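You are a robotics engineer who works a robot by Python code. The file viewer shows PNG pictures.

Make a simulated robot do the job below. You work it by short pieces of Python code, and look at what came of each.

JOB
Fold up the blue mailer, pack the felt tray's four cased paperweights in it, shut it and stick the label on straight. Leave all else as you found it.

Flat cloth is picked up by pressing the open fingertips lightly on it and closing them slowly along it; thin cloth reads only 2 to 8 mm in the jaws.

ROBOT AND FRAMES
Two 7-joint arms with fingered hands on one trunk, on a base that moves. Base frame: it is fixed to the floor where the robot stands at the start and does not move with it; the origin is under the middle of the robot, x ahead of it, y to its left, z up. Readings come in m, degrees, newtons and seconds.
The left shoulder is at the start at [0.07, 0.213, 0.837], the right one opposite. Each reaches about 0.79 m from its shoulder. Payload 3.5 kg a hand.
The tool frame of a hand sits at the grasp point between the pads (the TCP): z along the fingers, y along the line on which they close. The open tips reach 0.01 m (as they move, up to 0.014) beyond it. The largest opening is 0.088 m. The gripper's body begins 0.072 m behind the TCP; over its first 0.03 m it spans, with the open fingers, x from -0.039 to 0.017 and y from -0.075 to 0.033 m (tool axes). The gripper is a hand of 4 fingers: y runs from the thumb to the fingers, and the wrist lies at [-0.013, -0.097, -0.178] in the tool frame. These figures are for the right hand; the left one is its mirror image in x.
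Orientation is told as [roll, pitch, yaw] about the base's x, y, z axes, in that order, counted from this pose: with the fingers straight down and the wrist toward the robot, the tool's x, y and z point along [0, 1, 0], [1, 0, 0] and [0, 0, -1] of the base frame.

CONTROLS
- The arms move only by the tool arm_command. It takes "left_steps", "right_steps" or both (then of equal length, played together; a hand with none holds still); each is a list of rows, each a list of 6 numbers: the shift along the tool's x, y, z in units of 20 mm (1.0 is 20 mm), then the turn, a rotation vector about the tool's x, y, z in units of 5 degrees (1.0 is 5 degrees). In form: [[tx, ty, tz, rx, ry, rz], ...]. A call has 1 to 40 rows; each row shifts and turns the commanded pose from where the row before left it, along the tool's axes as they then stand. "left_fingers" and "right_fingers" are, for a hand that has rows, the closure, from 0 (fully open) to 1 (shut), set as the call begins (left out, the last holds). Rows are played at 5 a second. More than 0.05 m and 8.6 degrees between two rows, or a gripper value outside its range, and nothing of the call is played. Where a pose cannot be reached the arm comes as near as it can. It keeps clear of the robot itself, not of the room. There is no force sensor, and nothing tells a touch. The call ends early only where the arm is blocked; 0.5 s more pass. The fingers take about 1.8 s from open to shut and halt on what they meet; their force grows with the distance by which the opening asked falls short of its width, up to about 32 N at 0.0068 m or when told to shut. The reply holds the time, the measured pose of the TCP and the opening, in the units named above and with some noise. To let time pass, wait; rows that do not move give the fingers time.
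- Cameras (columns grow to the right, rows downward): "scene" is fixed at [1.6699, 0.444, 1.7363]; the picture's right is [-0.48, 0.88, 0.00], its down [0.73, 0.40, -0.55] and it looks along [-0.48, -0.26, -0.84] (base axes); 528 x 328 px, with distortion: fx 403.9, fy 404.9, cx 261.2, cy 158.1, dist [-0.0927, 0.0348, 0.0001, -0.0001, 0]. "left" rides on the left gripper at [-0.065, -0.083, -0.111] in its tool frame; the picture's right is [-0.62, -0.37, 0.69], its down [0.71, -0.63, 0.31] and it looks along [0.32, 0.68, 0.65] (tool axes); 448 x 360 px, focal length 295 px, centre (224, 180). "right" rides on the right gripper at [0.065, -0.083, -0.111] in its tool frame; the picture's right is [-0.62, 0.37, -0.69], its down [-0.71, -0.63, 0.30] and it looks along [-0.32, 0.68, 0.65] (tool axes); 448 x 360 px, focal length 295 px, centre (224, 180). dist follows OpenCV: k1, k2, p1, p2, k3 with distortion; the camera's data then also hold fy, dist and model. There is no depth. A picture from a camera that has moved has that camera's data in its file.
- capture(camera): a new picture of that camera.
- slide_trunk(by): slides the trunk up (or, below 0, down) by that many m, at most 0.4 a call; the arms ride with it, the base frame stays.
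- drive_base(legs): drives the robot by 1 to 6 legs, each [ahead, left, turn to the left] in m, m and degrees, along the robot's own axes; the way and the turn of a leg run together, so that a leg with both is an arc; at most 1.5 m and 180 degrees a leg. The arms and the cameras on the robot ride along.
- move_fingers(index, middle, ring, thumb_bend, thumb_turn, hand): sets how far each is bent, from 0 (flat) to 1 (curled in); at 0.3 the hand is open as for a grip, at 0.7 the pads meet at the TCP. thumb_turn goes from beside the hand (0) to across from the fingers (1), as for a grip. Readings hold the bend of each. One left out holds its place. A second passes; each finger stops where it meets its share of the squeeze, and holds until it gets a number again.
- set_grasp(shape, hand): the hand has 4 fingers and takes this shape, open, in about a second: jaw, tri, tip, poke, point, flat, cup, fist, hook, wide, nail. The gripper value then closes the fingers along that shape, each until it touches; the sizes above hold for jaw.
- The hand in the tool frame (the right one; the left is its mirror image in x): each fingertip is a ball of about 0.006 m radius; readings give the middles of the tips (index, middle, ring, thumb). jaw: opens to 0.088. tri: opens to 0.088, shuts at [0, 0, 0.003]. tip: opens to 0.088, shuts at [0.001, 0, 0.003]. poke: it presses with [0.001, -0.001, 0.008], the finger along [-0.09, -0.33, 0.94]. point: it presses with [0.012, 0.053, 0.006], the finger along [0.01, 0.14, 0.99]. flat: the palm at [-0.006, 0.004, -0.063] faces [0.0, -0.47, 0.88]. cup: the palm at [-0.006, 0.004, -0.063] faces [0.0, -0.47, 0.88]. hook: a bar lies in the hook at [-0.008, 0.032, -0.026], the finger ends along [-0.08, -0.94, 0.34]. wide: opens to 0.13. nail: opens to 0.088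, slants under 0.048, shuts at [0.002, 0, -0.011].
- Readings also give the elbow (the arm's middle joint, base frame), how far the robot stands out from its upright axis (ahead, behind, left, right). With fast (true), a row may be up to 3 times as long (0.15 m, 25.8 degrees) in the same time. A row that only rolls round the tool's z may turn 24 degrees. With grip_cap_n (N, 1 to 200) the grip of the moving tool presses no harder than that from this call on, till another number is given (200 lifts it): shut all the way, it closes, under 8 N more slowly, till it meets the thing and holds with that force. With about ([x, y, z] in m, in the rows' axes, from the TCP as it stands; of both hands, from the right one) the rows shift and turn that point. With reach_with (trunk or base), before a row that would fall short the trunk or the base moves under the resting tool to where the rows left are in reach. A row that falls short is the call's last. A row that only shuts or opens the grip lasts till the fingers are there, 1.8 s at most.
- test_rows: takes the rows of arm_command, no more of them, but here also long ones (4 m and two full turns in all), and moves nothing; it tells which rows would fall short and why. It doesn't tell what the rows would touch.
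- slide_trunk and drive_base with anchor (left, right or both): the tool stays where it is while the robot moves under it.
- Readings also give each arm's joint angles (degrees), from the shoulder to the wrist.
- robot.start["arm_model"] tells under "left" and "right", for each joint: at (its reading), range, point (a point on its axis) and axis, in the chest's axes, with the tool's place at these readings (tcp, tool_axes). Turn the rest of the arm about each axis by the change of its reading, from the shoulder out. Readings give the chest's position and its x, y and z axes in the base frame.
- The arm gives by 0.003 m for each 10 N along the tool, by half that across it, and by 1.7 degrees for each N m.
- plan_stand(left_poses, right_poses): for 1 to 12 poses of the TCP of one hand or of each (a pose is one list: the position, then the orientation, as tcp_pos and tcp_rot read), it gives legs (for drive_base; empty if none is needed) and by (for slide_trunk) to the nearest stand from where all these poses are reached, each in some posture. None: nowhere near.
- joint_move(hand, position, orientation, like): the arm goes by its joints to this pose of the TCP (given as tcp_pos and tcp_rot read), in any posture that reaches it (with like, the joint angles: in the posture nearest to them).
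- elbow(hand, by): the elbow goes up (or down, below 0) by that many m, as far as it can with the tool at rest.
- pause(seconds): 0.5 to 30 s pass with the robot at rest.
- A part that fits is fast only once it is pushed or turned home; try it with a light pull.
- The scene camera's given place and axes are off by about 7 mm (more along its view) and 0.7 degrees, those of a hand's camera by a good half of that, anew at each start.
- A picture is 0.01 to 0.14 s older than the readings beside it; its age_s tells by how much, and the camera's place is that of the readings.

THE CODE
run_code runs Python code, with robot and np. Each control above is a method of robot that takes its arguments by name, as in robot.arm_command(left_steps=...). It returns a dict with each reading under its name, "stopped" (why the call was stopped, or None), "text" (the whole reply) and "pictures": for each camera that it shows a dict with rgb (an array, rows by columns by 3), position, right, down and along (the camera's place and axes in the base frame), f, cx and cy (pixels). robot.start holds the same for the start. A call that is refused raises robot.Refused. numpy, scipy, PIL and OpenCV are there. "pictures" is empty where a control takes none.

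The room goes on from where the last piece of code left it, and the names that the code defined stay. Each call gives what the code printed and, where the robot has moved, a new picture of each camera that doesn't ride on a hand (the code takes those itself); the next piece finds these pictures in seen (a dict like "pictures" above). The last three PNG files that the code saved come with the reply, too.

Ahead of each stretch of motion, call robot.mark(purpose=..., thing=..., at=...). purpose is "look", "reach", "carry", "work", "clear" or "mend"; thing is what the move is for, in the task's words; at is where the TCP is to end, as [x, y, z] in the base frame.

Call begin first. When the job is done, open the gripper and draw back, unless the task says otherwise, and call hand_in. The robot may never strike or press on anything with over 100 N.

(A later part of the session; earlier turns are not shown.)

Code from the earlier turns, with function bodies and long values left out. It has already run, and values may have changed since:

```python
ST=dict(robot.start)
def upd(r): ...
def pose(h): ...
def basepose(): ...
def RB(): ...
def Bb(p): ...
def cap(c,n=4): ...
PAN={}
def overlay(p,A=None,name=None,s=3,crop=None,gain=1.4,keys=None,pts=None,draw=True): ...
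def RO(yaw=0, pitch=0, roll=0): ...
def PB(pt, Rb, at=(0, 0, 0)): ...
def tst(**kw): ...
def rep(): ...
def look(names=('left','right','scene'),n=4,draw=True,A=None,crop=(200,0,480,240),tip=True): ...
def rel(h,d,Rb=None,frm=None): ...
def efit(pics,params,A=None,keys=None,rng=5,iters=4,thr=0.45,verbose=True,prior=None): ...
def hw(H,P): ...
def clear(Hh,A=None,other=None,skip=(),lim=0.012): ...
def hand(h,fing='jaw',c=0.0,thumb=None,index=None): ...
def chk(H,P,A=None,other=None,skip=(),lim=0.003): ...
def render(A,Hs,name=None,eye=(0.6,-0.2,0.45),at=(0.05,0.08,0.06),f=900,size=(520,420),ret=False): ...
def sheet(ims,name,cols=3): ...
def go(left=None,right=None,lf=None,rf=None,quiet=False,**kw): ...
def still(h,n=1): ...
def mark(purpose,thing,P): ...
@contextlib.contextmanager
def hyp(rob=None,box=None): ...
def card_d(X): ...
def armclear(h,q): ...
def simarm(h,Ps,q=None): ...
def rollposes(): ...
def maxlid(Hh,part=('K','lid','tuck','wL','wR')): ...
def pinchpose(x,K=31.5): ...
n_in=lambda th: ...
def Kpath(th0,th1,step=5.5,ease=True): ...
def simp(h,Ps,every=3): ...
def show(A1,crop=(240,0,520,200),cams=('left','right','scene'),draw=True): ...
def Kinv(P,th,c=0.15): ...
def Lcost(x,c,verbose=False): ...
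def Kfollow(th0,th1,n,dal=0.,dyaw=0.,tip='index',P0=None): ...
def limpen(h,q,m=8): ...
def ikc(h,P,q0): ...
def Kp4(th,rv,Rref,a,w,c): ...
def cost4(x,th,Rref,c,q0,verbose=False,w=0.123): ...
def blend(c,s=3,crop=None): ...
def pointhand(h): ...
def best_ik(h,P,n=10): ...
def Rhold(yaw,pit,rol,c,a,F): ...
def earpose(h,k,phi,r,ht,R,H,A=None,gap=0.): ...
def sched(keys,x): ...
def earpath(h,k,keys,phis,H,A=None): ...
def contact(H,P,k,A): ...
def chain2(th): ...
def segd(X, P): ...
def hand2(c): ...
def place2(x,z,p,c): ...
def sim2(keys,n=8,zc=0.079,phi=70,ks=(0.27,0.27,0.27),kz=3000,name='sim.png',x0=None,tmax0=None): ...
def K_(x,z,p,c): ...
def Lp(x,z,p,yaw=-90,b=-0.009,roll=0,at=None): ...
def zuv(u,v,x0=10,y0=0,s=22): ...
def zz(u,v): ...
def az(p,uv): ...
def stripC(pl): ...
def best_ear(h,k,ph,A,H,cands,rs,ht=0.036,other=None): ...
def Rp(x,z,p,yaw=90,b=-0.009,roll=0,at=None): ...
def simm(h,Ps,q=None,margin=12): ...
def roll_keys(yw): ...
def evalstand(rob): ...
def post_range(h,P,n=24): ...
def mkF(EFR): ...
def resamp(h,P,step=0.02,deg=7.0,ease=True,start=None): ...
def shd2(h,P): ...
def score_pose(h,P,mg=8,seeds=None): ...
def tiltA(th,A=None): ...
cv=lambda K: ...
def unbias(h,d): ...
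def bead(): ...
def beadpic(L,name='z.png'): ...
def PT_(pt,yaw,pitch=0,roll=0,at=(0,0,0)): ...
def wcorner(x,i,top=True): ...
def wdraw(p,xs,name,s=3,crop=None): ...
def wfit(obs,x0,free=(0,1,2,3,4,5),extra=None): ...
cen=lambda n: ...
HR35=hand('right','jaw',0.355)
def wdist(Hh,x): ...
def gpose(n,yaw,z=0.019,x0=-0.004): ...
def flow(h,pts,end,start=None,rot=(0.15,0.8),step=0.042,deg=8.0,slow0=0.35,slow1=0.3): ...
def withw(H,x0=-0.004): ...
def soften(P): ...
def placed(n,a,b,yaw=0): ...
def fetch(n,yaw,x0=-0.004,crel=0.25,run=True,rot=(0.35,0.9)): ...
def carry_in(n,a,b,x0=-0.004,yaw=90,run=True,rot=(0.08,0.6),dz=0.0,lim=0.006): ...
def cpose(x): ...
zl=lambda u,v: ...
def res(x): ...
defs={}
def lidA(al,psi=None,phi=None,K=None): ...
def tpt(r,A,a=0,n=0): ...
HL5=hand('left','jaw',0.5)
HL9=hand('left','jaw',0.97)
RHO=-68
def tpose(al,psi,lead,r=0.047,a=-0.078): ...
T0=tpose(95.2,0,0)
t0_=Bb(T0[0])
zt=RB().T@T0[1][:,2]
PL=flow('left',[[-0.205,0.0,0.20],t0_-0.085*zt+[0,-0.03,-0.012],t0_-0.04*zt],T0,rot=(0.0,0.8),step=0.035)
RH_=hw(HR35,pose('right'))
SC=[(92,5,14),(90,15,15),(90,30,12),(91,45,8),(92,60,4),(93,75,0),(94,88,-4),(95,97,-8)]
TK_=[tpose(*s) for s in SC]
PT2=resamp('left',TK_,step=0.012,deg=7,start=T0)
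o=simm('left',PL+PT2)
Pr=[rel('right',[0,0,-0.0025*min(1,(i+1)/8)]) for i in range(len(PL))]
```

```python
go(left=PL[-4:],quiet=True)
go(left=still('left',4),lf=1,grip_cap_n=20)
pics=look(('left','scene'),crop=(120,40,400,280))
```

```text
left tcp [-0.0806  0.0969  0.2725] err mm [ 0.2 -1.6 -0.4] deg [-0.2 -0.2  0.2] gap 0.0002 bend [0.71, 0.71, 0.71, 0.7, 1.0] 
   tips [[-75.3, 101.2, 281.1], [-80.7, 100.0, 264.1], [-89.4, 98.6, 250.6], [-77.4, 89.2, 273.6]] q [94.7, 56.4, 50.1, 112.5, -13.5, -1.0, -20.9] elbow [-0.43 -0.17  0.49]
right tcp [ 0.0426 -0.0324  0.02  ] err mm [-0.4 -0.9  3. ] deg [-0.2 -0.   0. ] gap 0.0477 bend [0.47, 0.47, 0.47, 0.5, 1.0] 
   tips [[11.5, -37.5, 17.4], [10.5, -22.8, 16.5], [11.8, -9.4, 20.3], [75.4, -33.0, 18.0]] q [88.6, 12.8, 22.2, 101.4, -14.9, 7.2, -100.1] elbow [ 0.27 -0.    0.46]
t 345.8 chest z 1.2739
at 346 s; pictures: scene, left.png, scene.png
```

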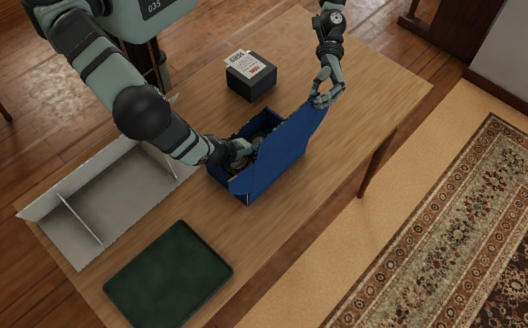

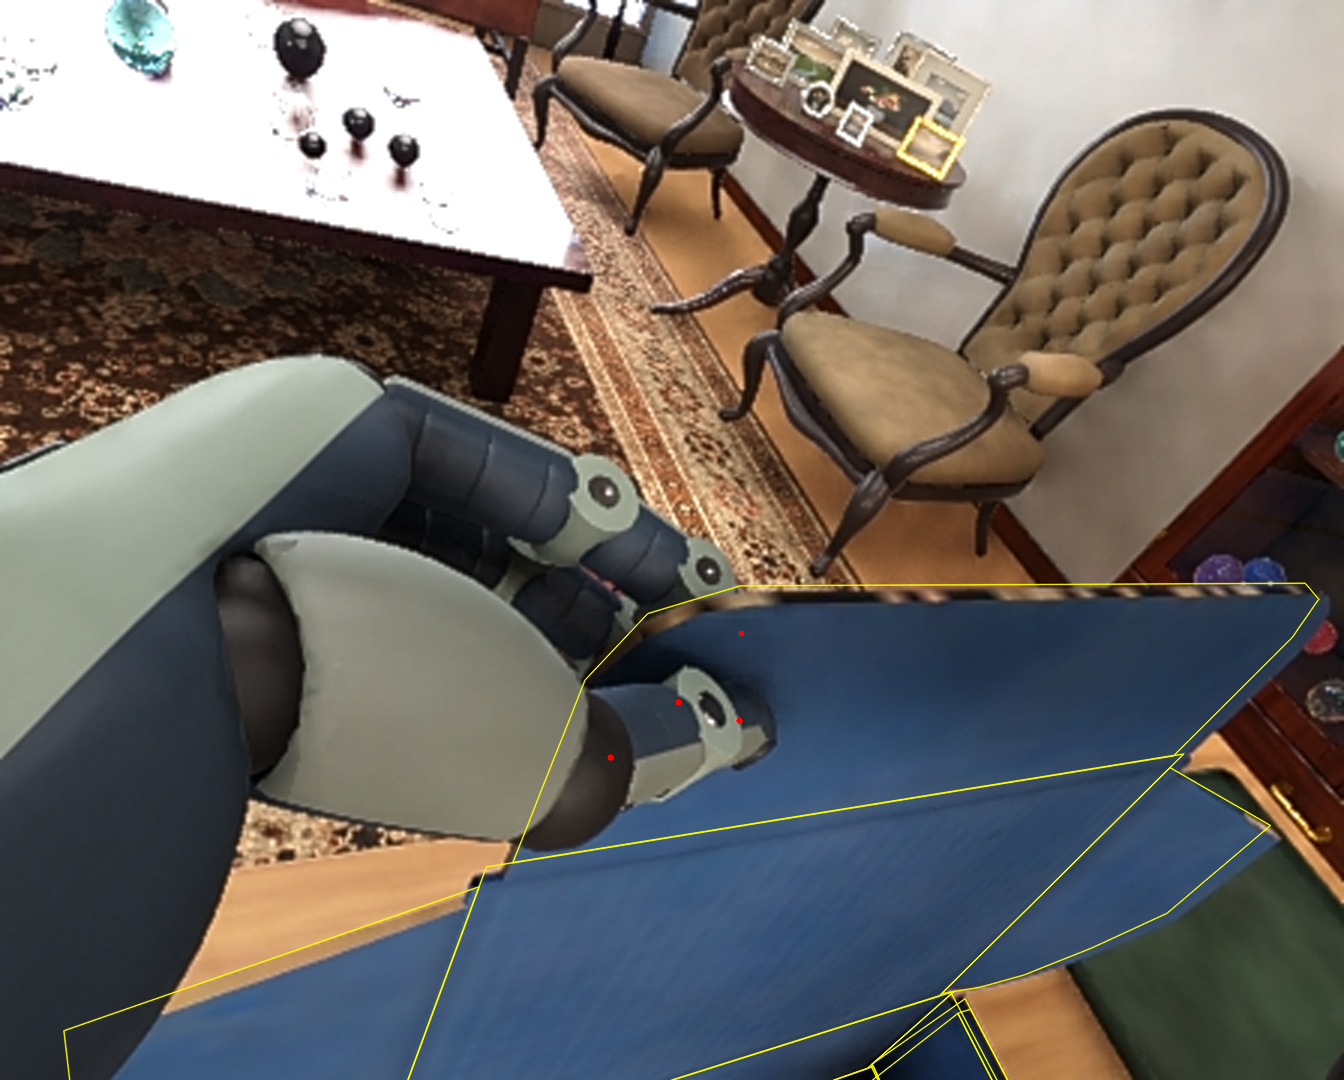

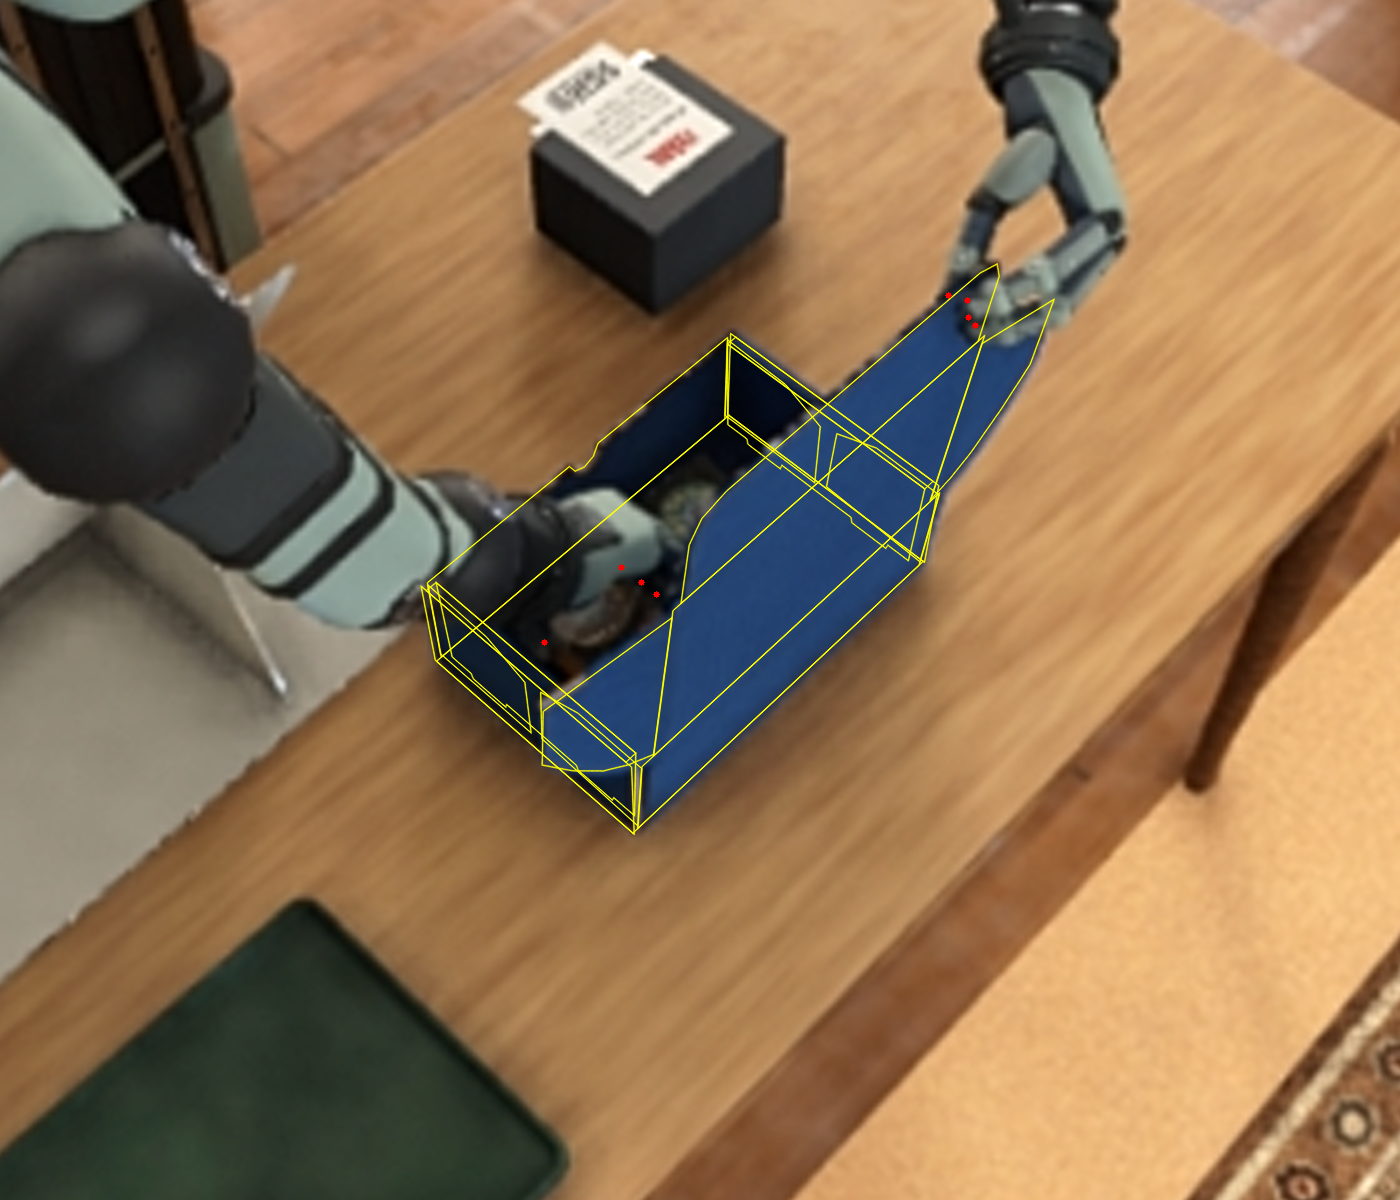

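```python
mark('work','tuck flap of the mailer',PT2)
go(left=PT2[:8])
pics=look(('left','scene'),crop=(120,40,400,280),A=lidA(91,40))
print(Bb(PT2[7][0]))
x=efit(list(pics.values()),['lid','tuck'],A=lidA(91,40),keys=['lid','tuck','wR','wL'],rng=10,iters=6)
for c,p in pics.items(): overlay(p,x,name=c+'.png',s=5 if c=='scene' else 3,crop=(120,40,400,280) if c=='scene' else None)
```

```text
left tcp [-0.0824  0.0586  0.2682] err mm [-1.6 -0.1  0. ] deg [-0.2 -0.2  0.1] gap 0.0002 bend [0.66, 0.71, 0.72, 0.73, 1.0] 
   tips [[-75.7, 62.0, 276.8], [-83.8, 66.1, 262.2], [-91.7, 72.1, 251.3], [-79.5, 54.3, 267.9]] q [71.6, 54.1, 48.3, 109.2, -58.0, -10.2, -69.0] elbow [-0.42 -0.17  0.41]
right tcp [ 0.0421 -0.0288  0.0209] err mm [-0.9  2.7  3.9] deg [-0.2  0.  -0.1] gap 0.0481 bend [0.47, 0.47, 0.47, 0.5, 1.0] 
   tips [[11.0, -33.9, 18.3], [9.9, -19.7, 18.5], [10.0, -5.5, 21.3], [74.9, -29.5, 18.9]] q [88.5, 12.7, 22.2, 101.2, -14.9, 7.1, -99.9] elbow [ 0.27 -0.    0.46]
t 347.9 chest z 1.2744
[-0.08078155  0.05871888  0.26815168]
{'lid': (7.4, 0.2), 'tuck': (8.8, 0.9)} n [4, 93] med 0.5
at 348 s; pictures: scene, left.png, scene.png
```

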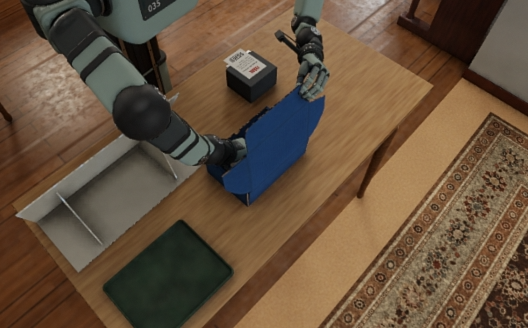

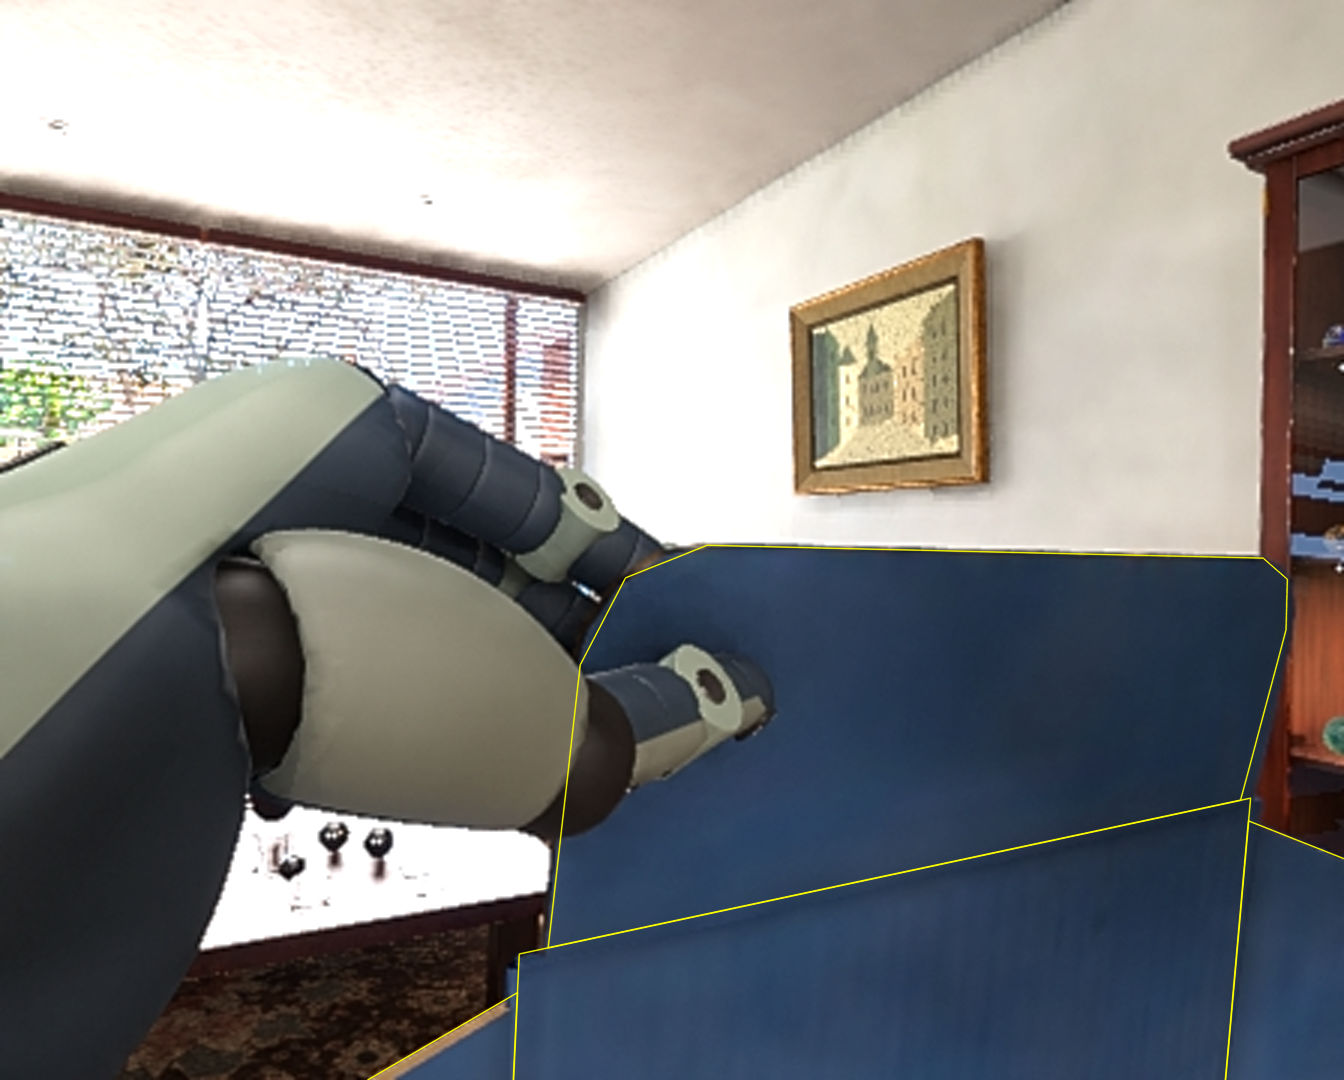

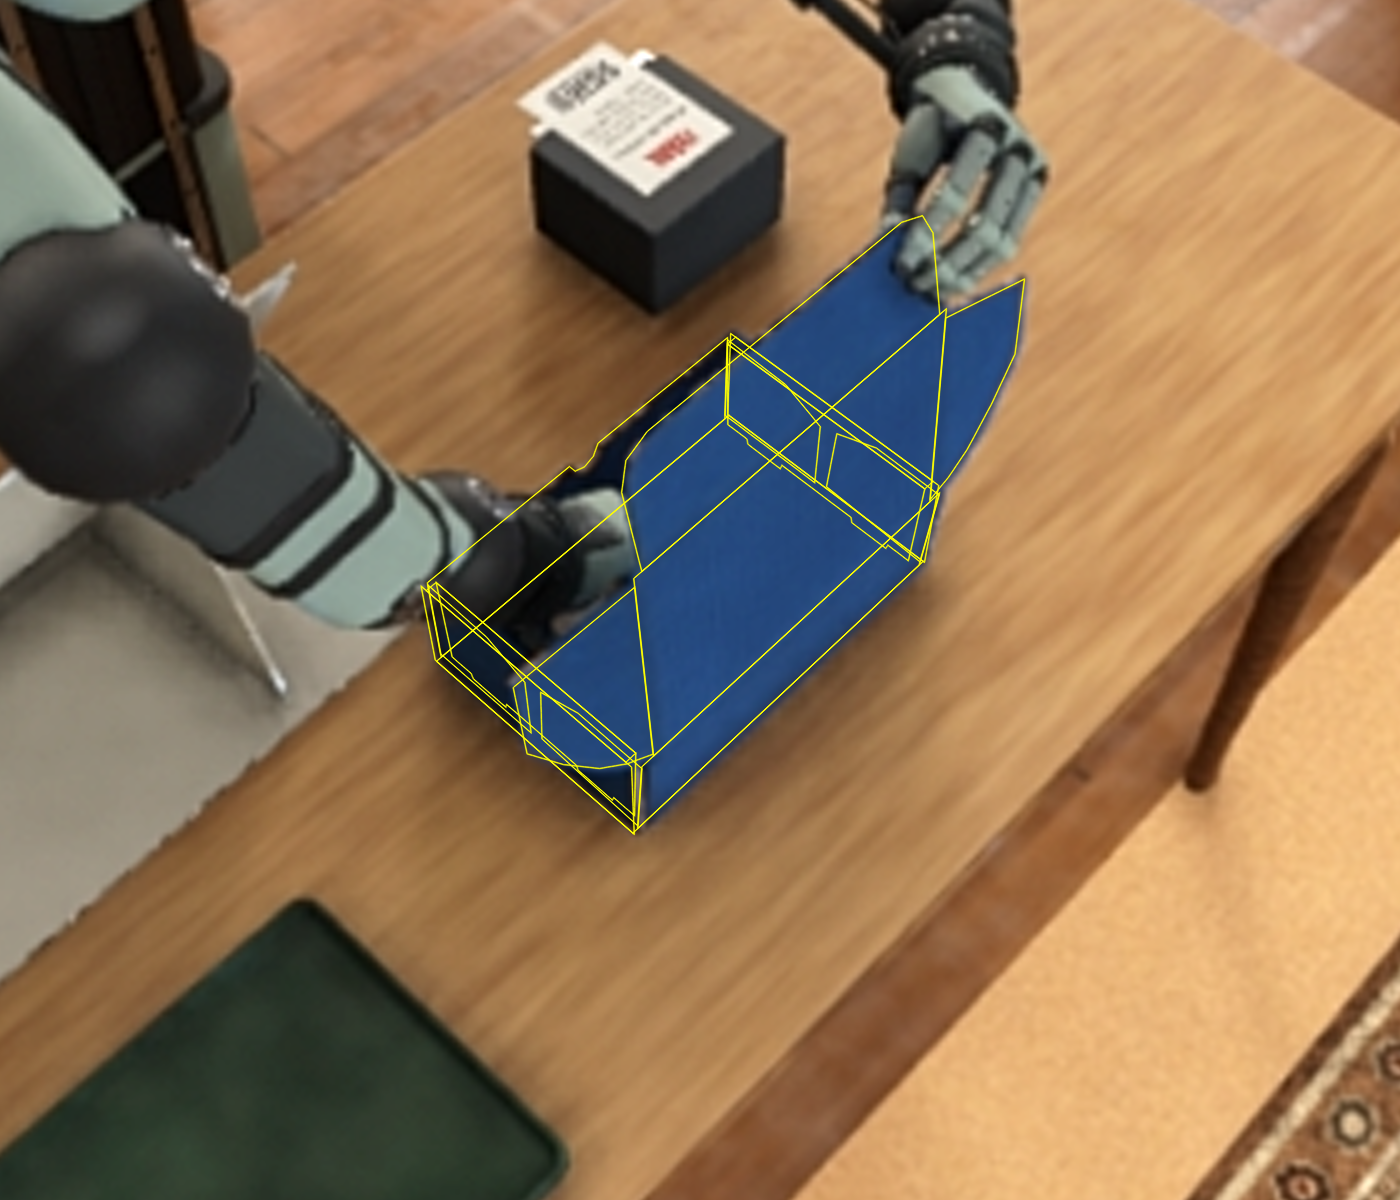

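```python
V={c:cap(c,6) for c in ('left','right','scene')}
rep();print(ST['robot x, y, heading'],basepose())
A=dict(lid=7.4,tuck=8.8)
x=efit([V['scene']],['da','db','dth','K','lid','tuck'],A=A,rng=4,iters=6)
x2=efit([V['scene'],V['left']],['da','db','dth','K','lid','tuck'],A=A,rng=6,iters=6)
overlay(V['right'],x,name='right.png',s=3);overlay(V['scene'],x,name='scene.png',s=5,crop=(120,40,400,280))
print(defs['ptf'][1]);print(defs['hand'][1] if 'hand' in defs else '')
```

```text
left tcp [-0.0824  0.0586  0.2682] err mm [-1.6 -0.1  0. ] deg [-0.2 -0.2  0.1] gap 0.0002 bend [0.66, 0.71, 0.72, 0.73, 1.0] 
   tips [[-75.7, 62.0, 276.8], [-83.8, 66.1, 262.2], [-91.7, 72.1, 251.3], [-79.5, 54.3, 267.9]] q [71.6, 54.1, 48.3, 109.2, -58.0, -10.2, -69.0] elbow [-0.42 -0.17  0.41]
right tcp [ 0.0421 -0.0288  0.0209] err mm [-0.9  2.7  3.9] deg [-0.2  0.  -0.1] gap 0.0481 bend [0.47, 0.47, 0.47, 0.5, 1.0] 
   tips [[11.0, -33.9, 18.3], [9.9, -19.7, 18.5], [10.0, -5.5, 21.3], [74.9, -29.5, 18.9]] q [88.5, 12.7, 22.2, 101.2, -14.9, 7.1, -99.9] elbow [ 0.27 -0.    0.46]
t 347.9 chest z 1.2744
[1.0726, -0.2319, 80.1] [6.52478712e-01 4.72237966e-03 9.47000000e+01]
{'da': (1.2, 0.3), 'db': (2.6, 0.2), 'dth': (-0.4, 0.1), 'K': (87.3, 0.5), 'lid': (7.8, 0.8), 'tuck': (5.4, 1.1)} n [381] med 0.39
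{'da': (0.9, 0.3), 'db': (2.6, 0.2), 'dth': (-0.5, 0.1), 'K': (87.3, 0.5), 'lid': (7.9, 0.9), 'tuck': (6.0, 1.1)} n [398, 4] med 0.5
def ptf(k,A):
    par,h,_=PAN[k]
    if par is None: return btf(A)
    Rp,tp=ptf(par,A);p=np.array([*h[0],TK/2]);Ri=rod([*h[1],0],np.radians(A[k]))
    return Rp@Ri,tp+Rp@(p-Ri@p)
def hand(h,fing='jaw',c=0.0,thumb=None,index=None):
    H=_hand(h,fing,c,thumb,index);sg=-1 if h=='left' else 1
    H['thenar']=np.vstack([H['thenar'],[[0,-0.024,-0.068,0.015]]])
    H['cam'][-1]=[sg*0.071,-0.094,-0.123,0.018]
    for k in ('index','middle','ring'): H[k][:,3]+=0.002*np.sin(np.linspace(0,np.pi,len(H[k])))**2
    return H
at 348 s; pictures: right.png, scene.png
```

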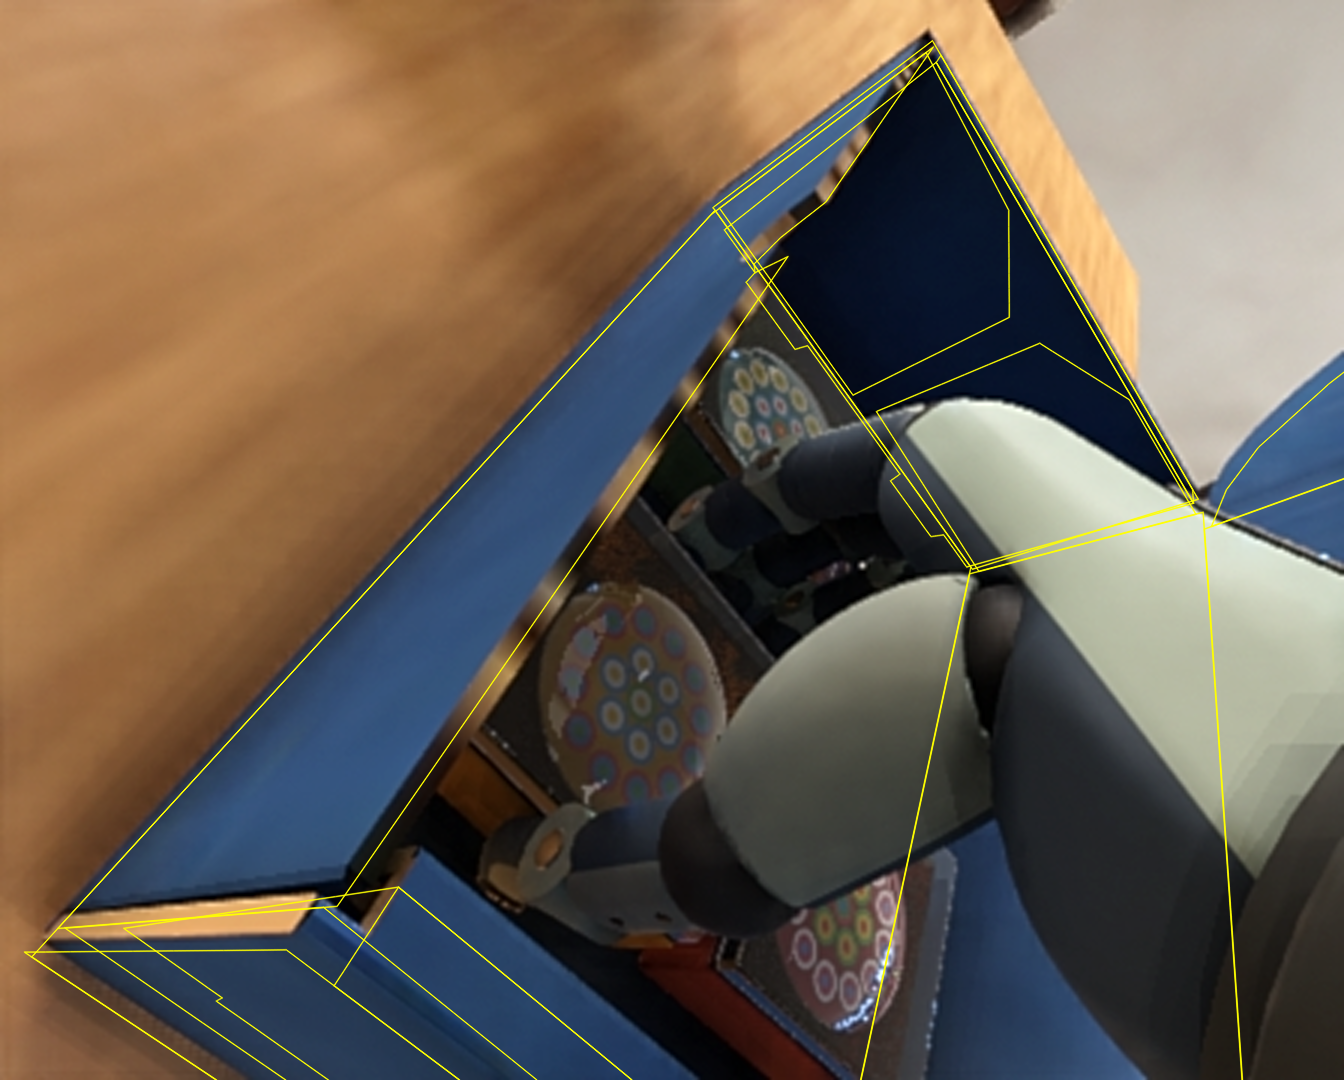

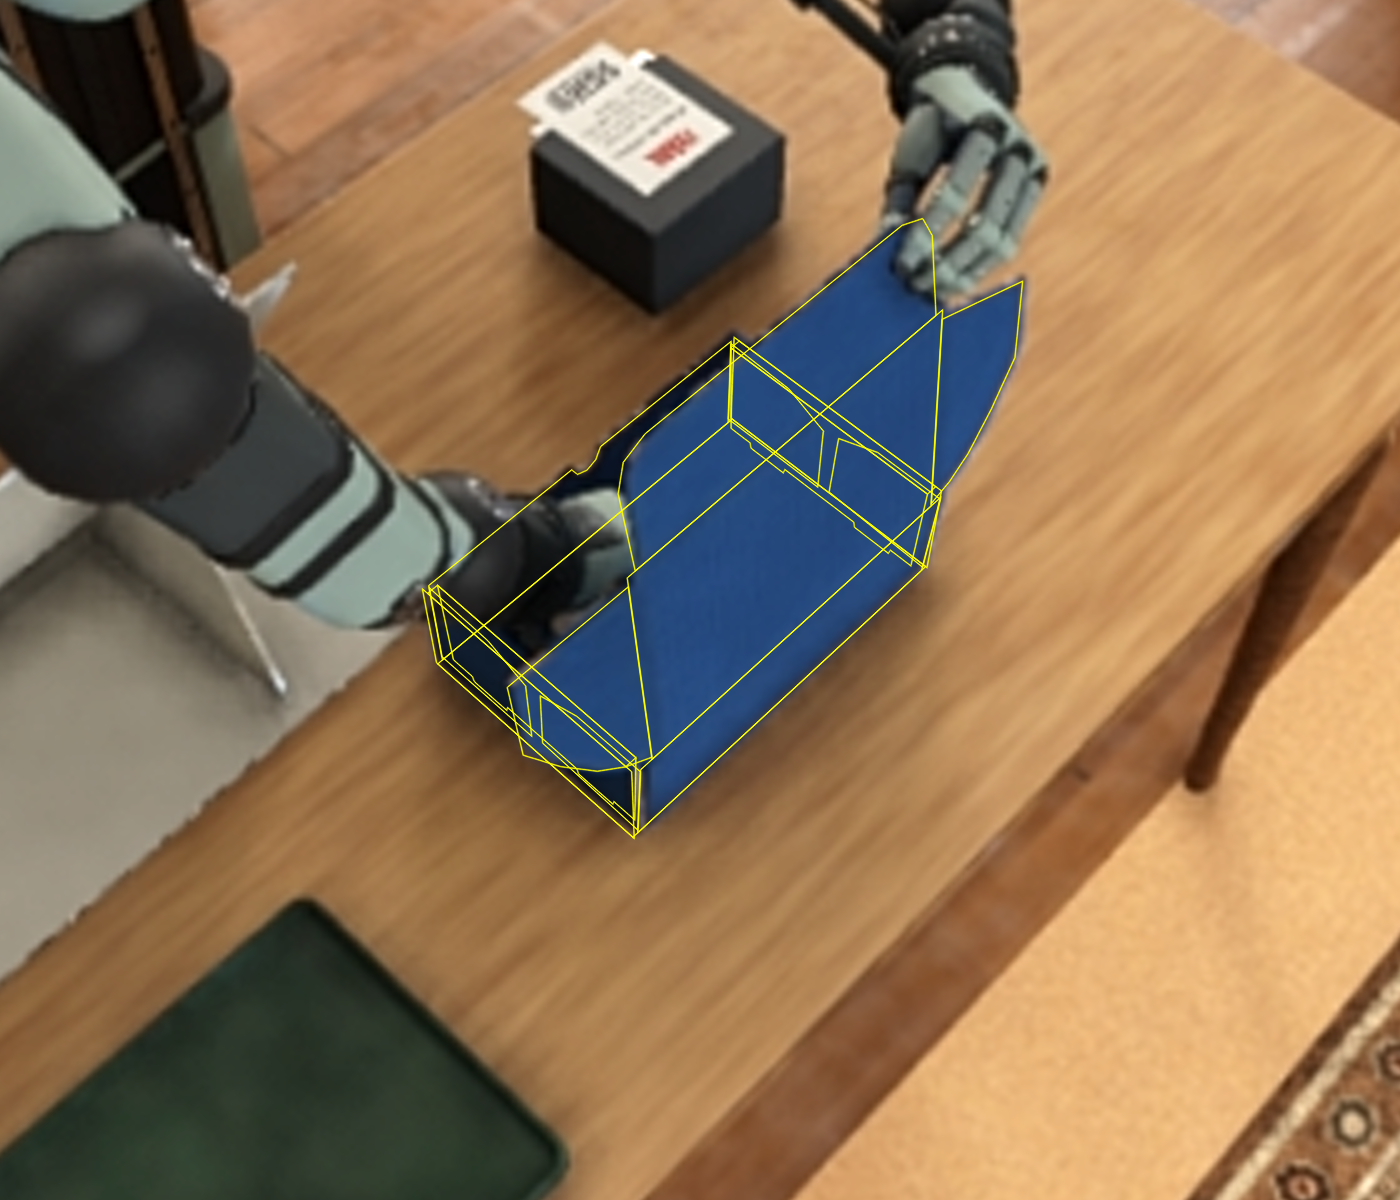

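```python
print([ (Bb(p[0]).round(3).tolist()) for p in PT2[7:]])
go(left=PT2[8:11],lf=1,grip_cap_n=200)
V={c:cap(c,4) for c in ('left','scene')}
best=None
for ps in (10,25,40,55,70):
    pass
x=efit([V['scene']],['lid','tuck'],A=dict(lid=3,tuck=50,db=2.6,da=1),keys=['lid','tuck','wR','wL'],rng=10,iters=6)
for c,p in V.items(): overlay(p,x,name=c+'.png',s=5 if c=='scene' else 3,crop=(120,40,400,280) if c=='scene' else None)
```

```text
[[-0.081, 0.059, 0.268], [-0.081, 0.054, 0.264], [-0.081, 0.049, 0.26], [-0.081, 0.047, 0.254], [-0.081, 0.044, 0.248], [-0.081, 0.043, 0.243], [-0.081, 0.043, 0.237], [-0.081, 0.043, 0.231], [-0.081, 0.046, 0.224]]
left tcp [-0.0816  0.045   0.2627] err mm [-0.8 -1.5  8.7] deg [ 0.5 -0.5 -0.3] gap 0.0002 bend [0.64, 0.72, 0.73, 0.76, 0.99] 
   tips [[-76.9, 47.7, 273.4], [-84.3, 55.4, 257.5], [-92.3, 60.0, 250.6], [-79.4, 41.1, 265.8]] q [60.7, 48.0, 52.4, 97.7, -72.8, -22.2, -79.1] elbow [-0.4  -0.17  0.37]
right tcp [ 0.0422 -0.0291  0.0209] err mm [-0.8  2.4  3.9] deg [-0.2  0.  -0.2] gap 0.0481 bend [0.47, 0.47, 0.47, 0.5, 1.0] 
   tips [[11.1, -34.1, 18.3], [10.0, -19.9, 18.5], [10.2, -5.7, 21.3], [75.0, -29.8, 18.9]] q [88.7, 12.7, 22.3, 101.2, -14.8, 7.0, -99.8] elbow [ 0.27 -0.    0.46]
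t 349.0 chest z 1.2731
{'lid': (10.6, 0.3), 'tuck': (16.0, 1.1)} n [107] med 0.25
at 349 s; pictures: scene, left.png, scene.png
```

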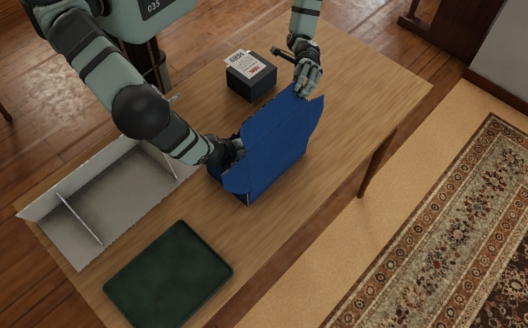

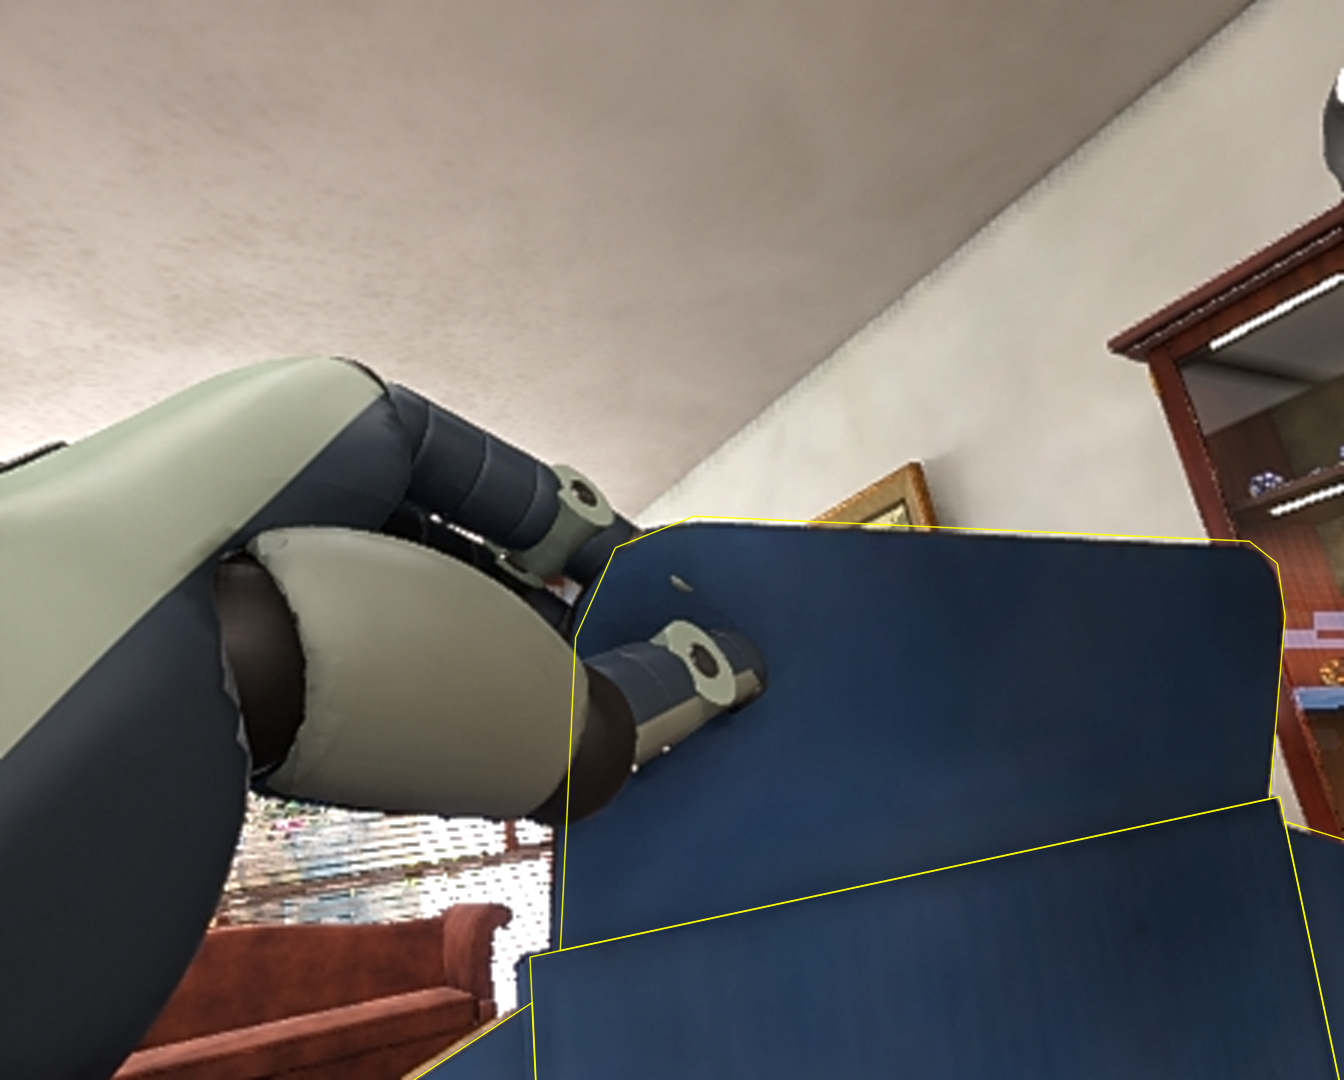

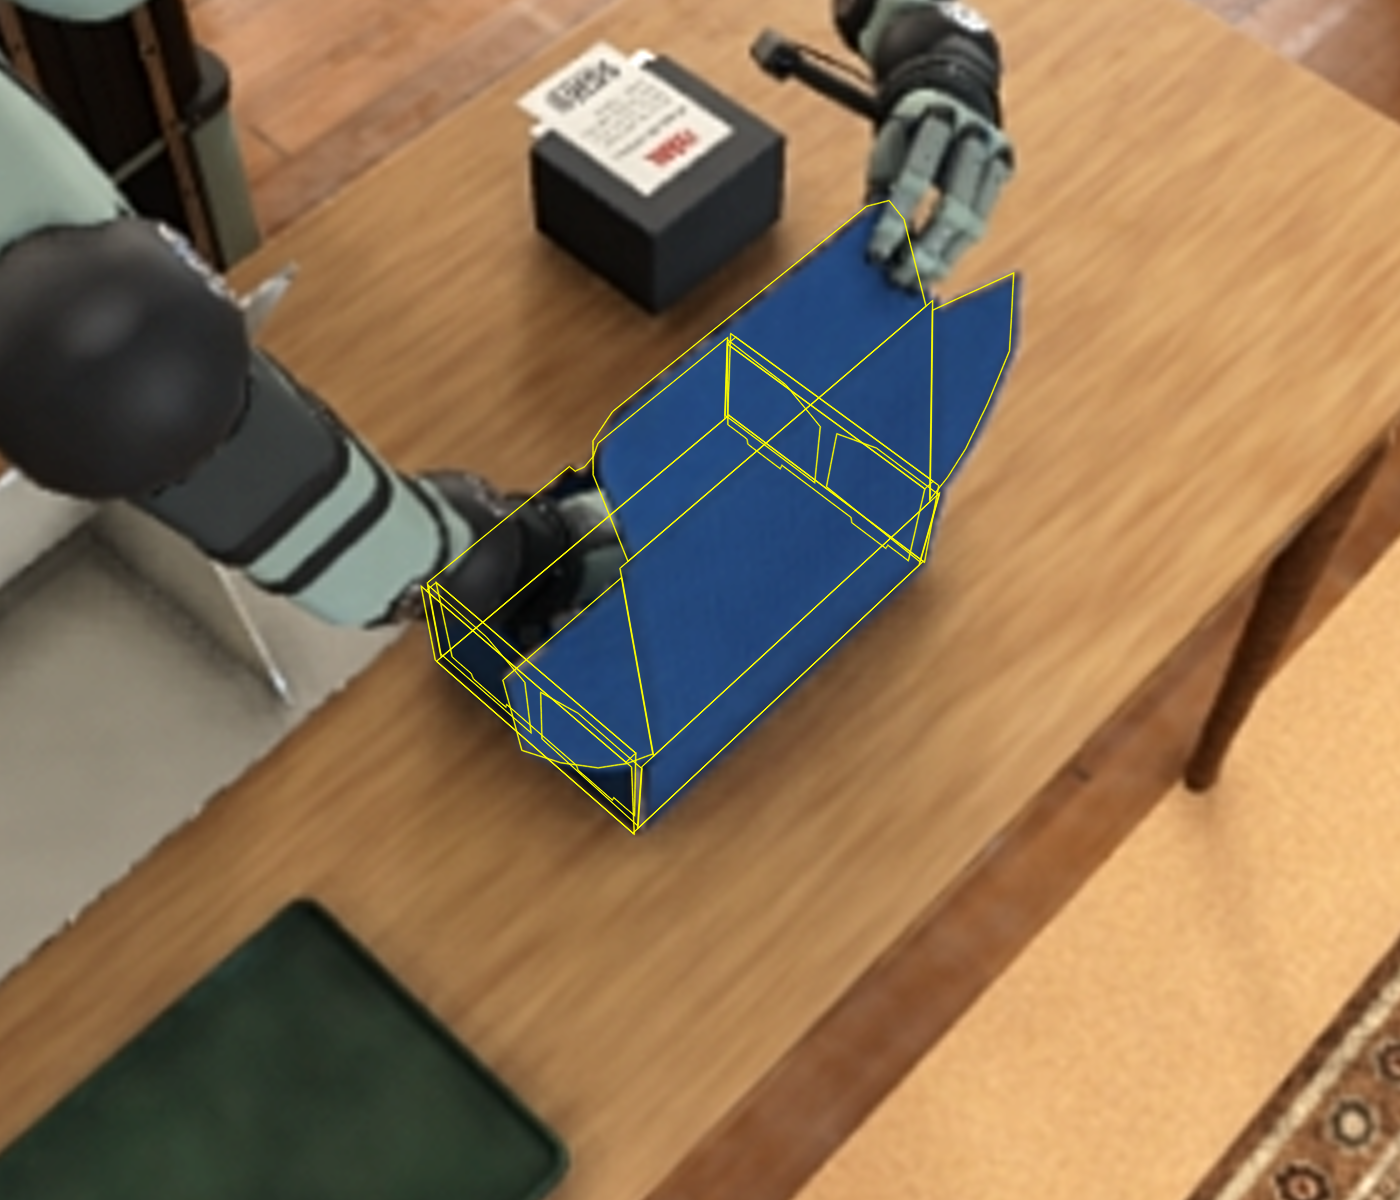

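```python
r=upd(robot.move_fingers(middle=0.52,ring=0.5,hand='left'));rep()
V={c:cap(c,4) for c in ('left','scene')}
x=efit([V['scene']],['lid','tuck'],A=dict(lid=5,tuck=40),keys=['lid','tuck','wR','wL'],rng=10,iters=6)
for c,p in V.items(): overlay(p,x,name=c+'.png',s=5 if c=='scene' else 3,crop=(120,40,400,280) if c=='scene' else None)
```

```text
left tcp [-0.0813  0.0456  0.2602] err mm [-0.6 -0.9  6.2] deg [ 0.3 -0.5 -0.2] gap 0.0002 bend [0.63, 0.52, 0.55, 0.77, 1.0] 
   tips [[-74.8, 49.1, 271.3], [-83.2, 71.2, 275.0], [-90.0, 76.5, 267.4], [-79.3, 42.9, 264.0]] q [60.4, 47.8, 52.5, 97.4, -72.9, -22.1, -79.0] elbow [-0.4  -0.17  0.37]
right tcp [ 0.0422 -0.029   0.0209] err mm [-0.8  2.5  3.9] deg [-0.2  0.  -0.2] gap 0.0481 bend [0.47, 0.47, 0.47, 0.5, 1.0] 
   tips [[11.0, -34.0, 18.3], [10.0, -19.8, 18.5], [10.1, -5.6, 21.3], [75.0, -29.7, 18.9]] q [88.8, 12.7, 22.3, 101.3, -14.8, 7.0, -99.8] elbow [ 0.27 -0.    0.46]
t 350.0 chest z 1.2725
{'lid': (7.3, 0.3), 'tuck': (24.9, 1.2)} n [105] med 0.25
at 350 s; pictures: scene, left.png, scene.png
```

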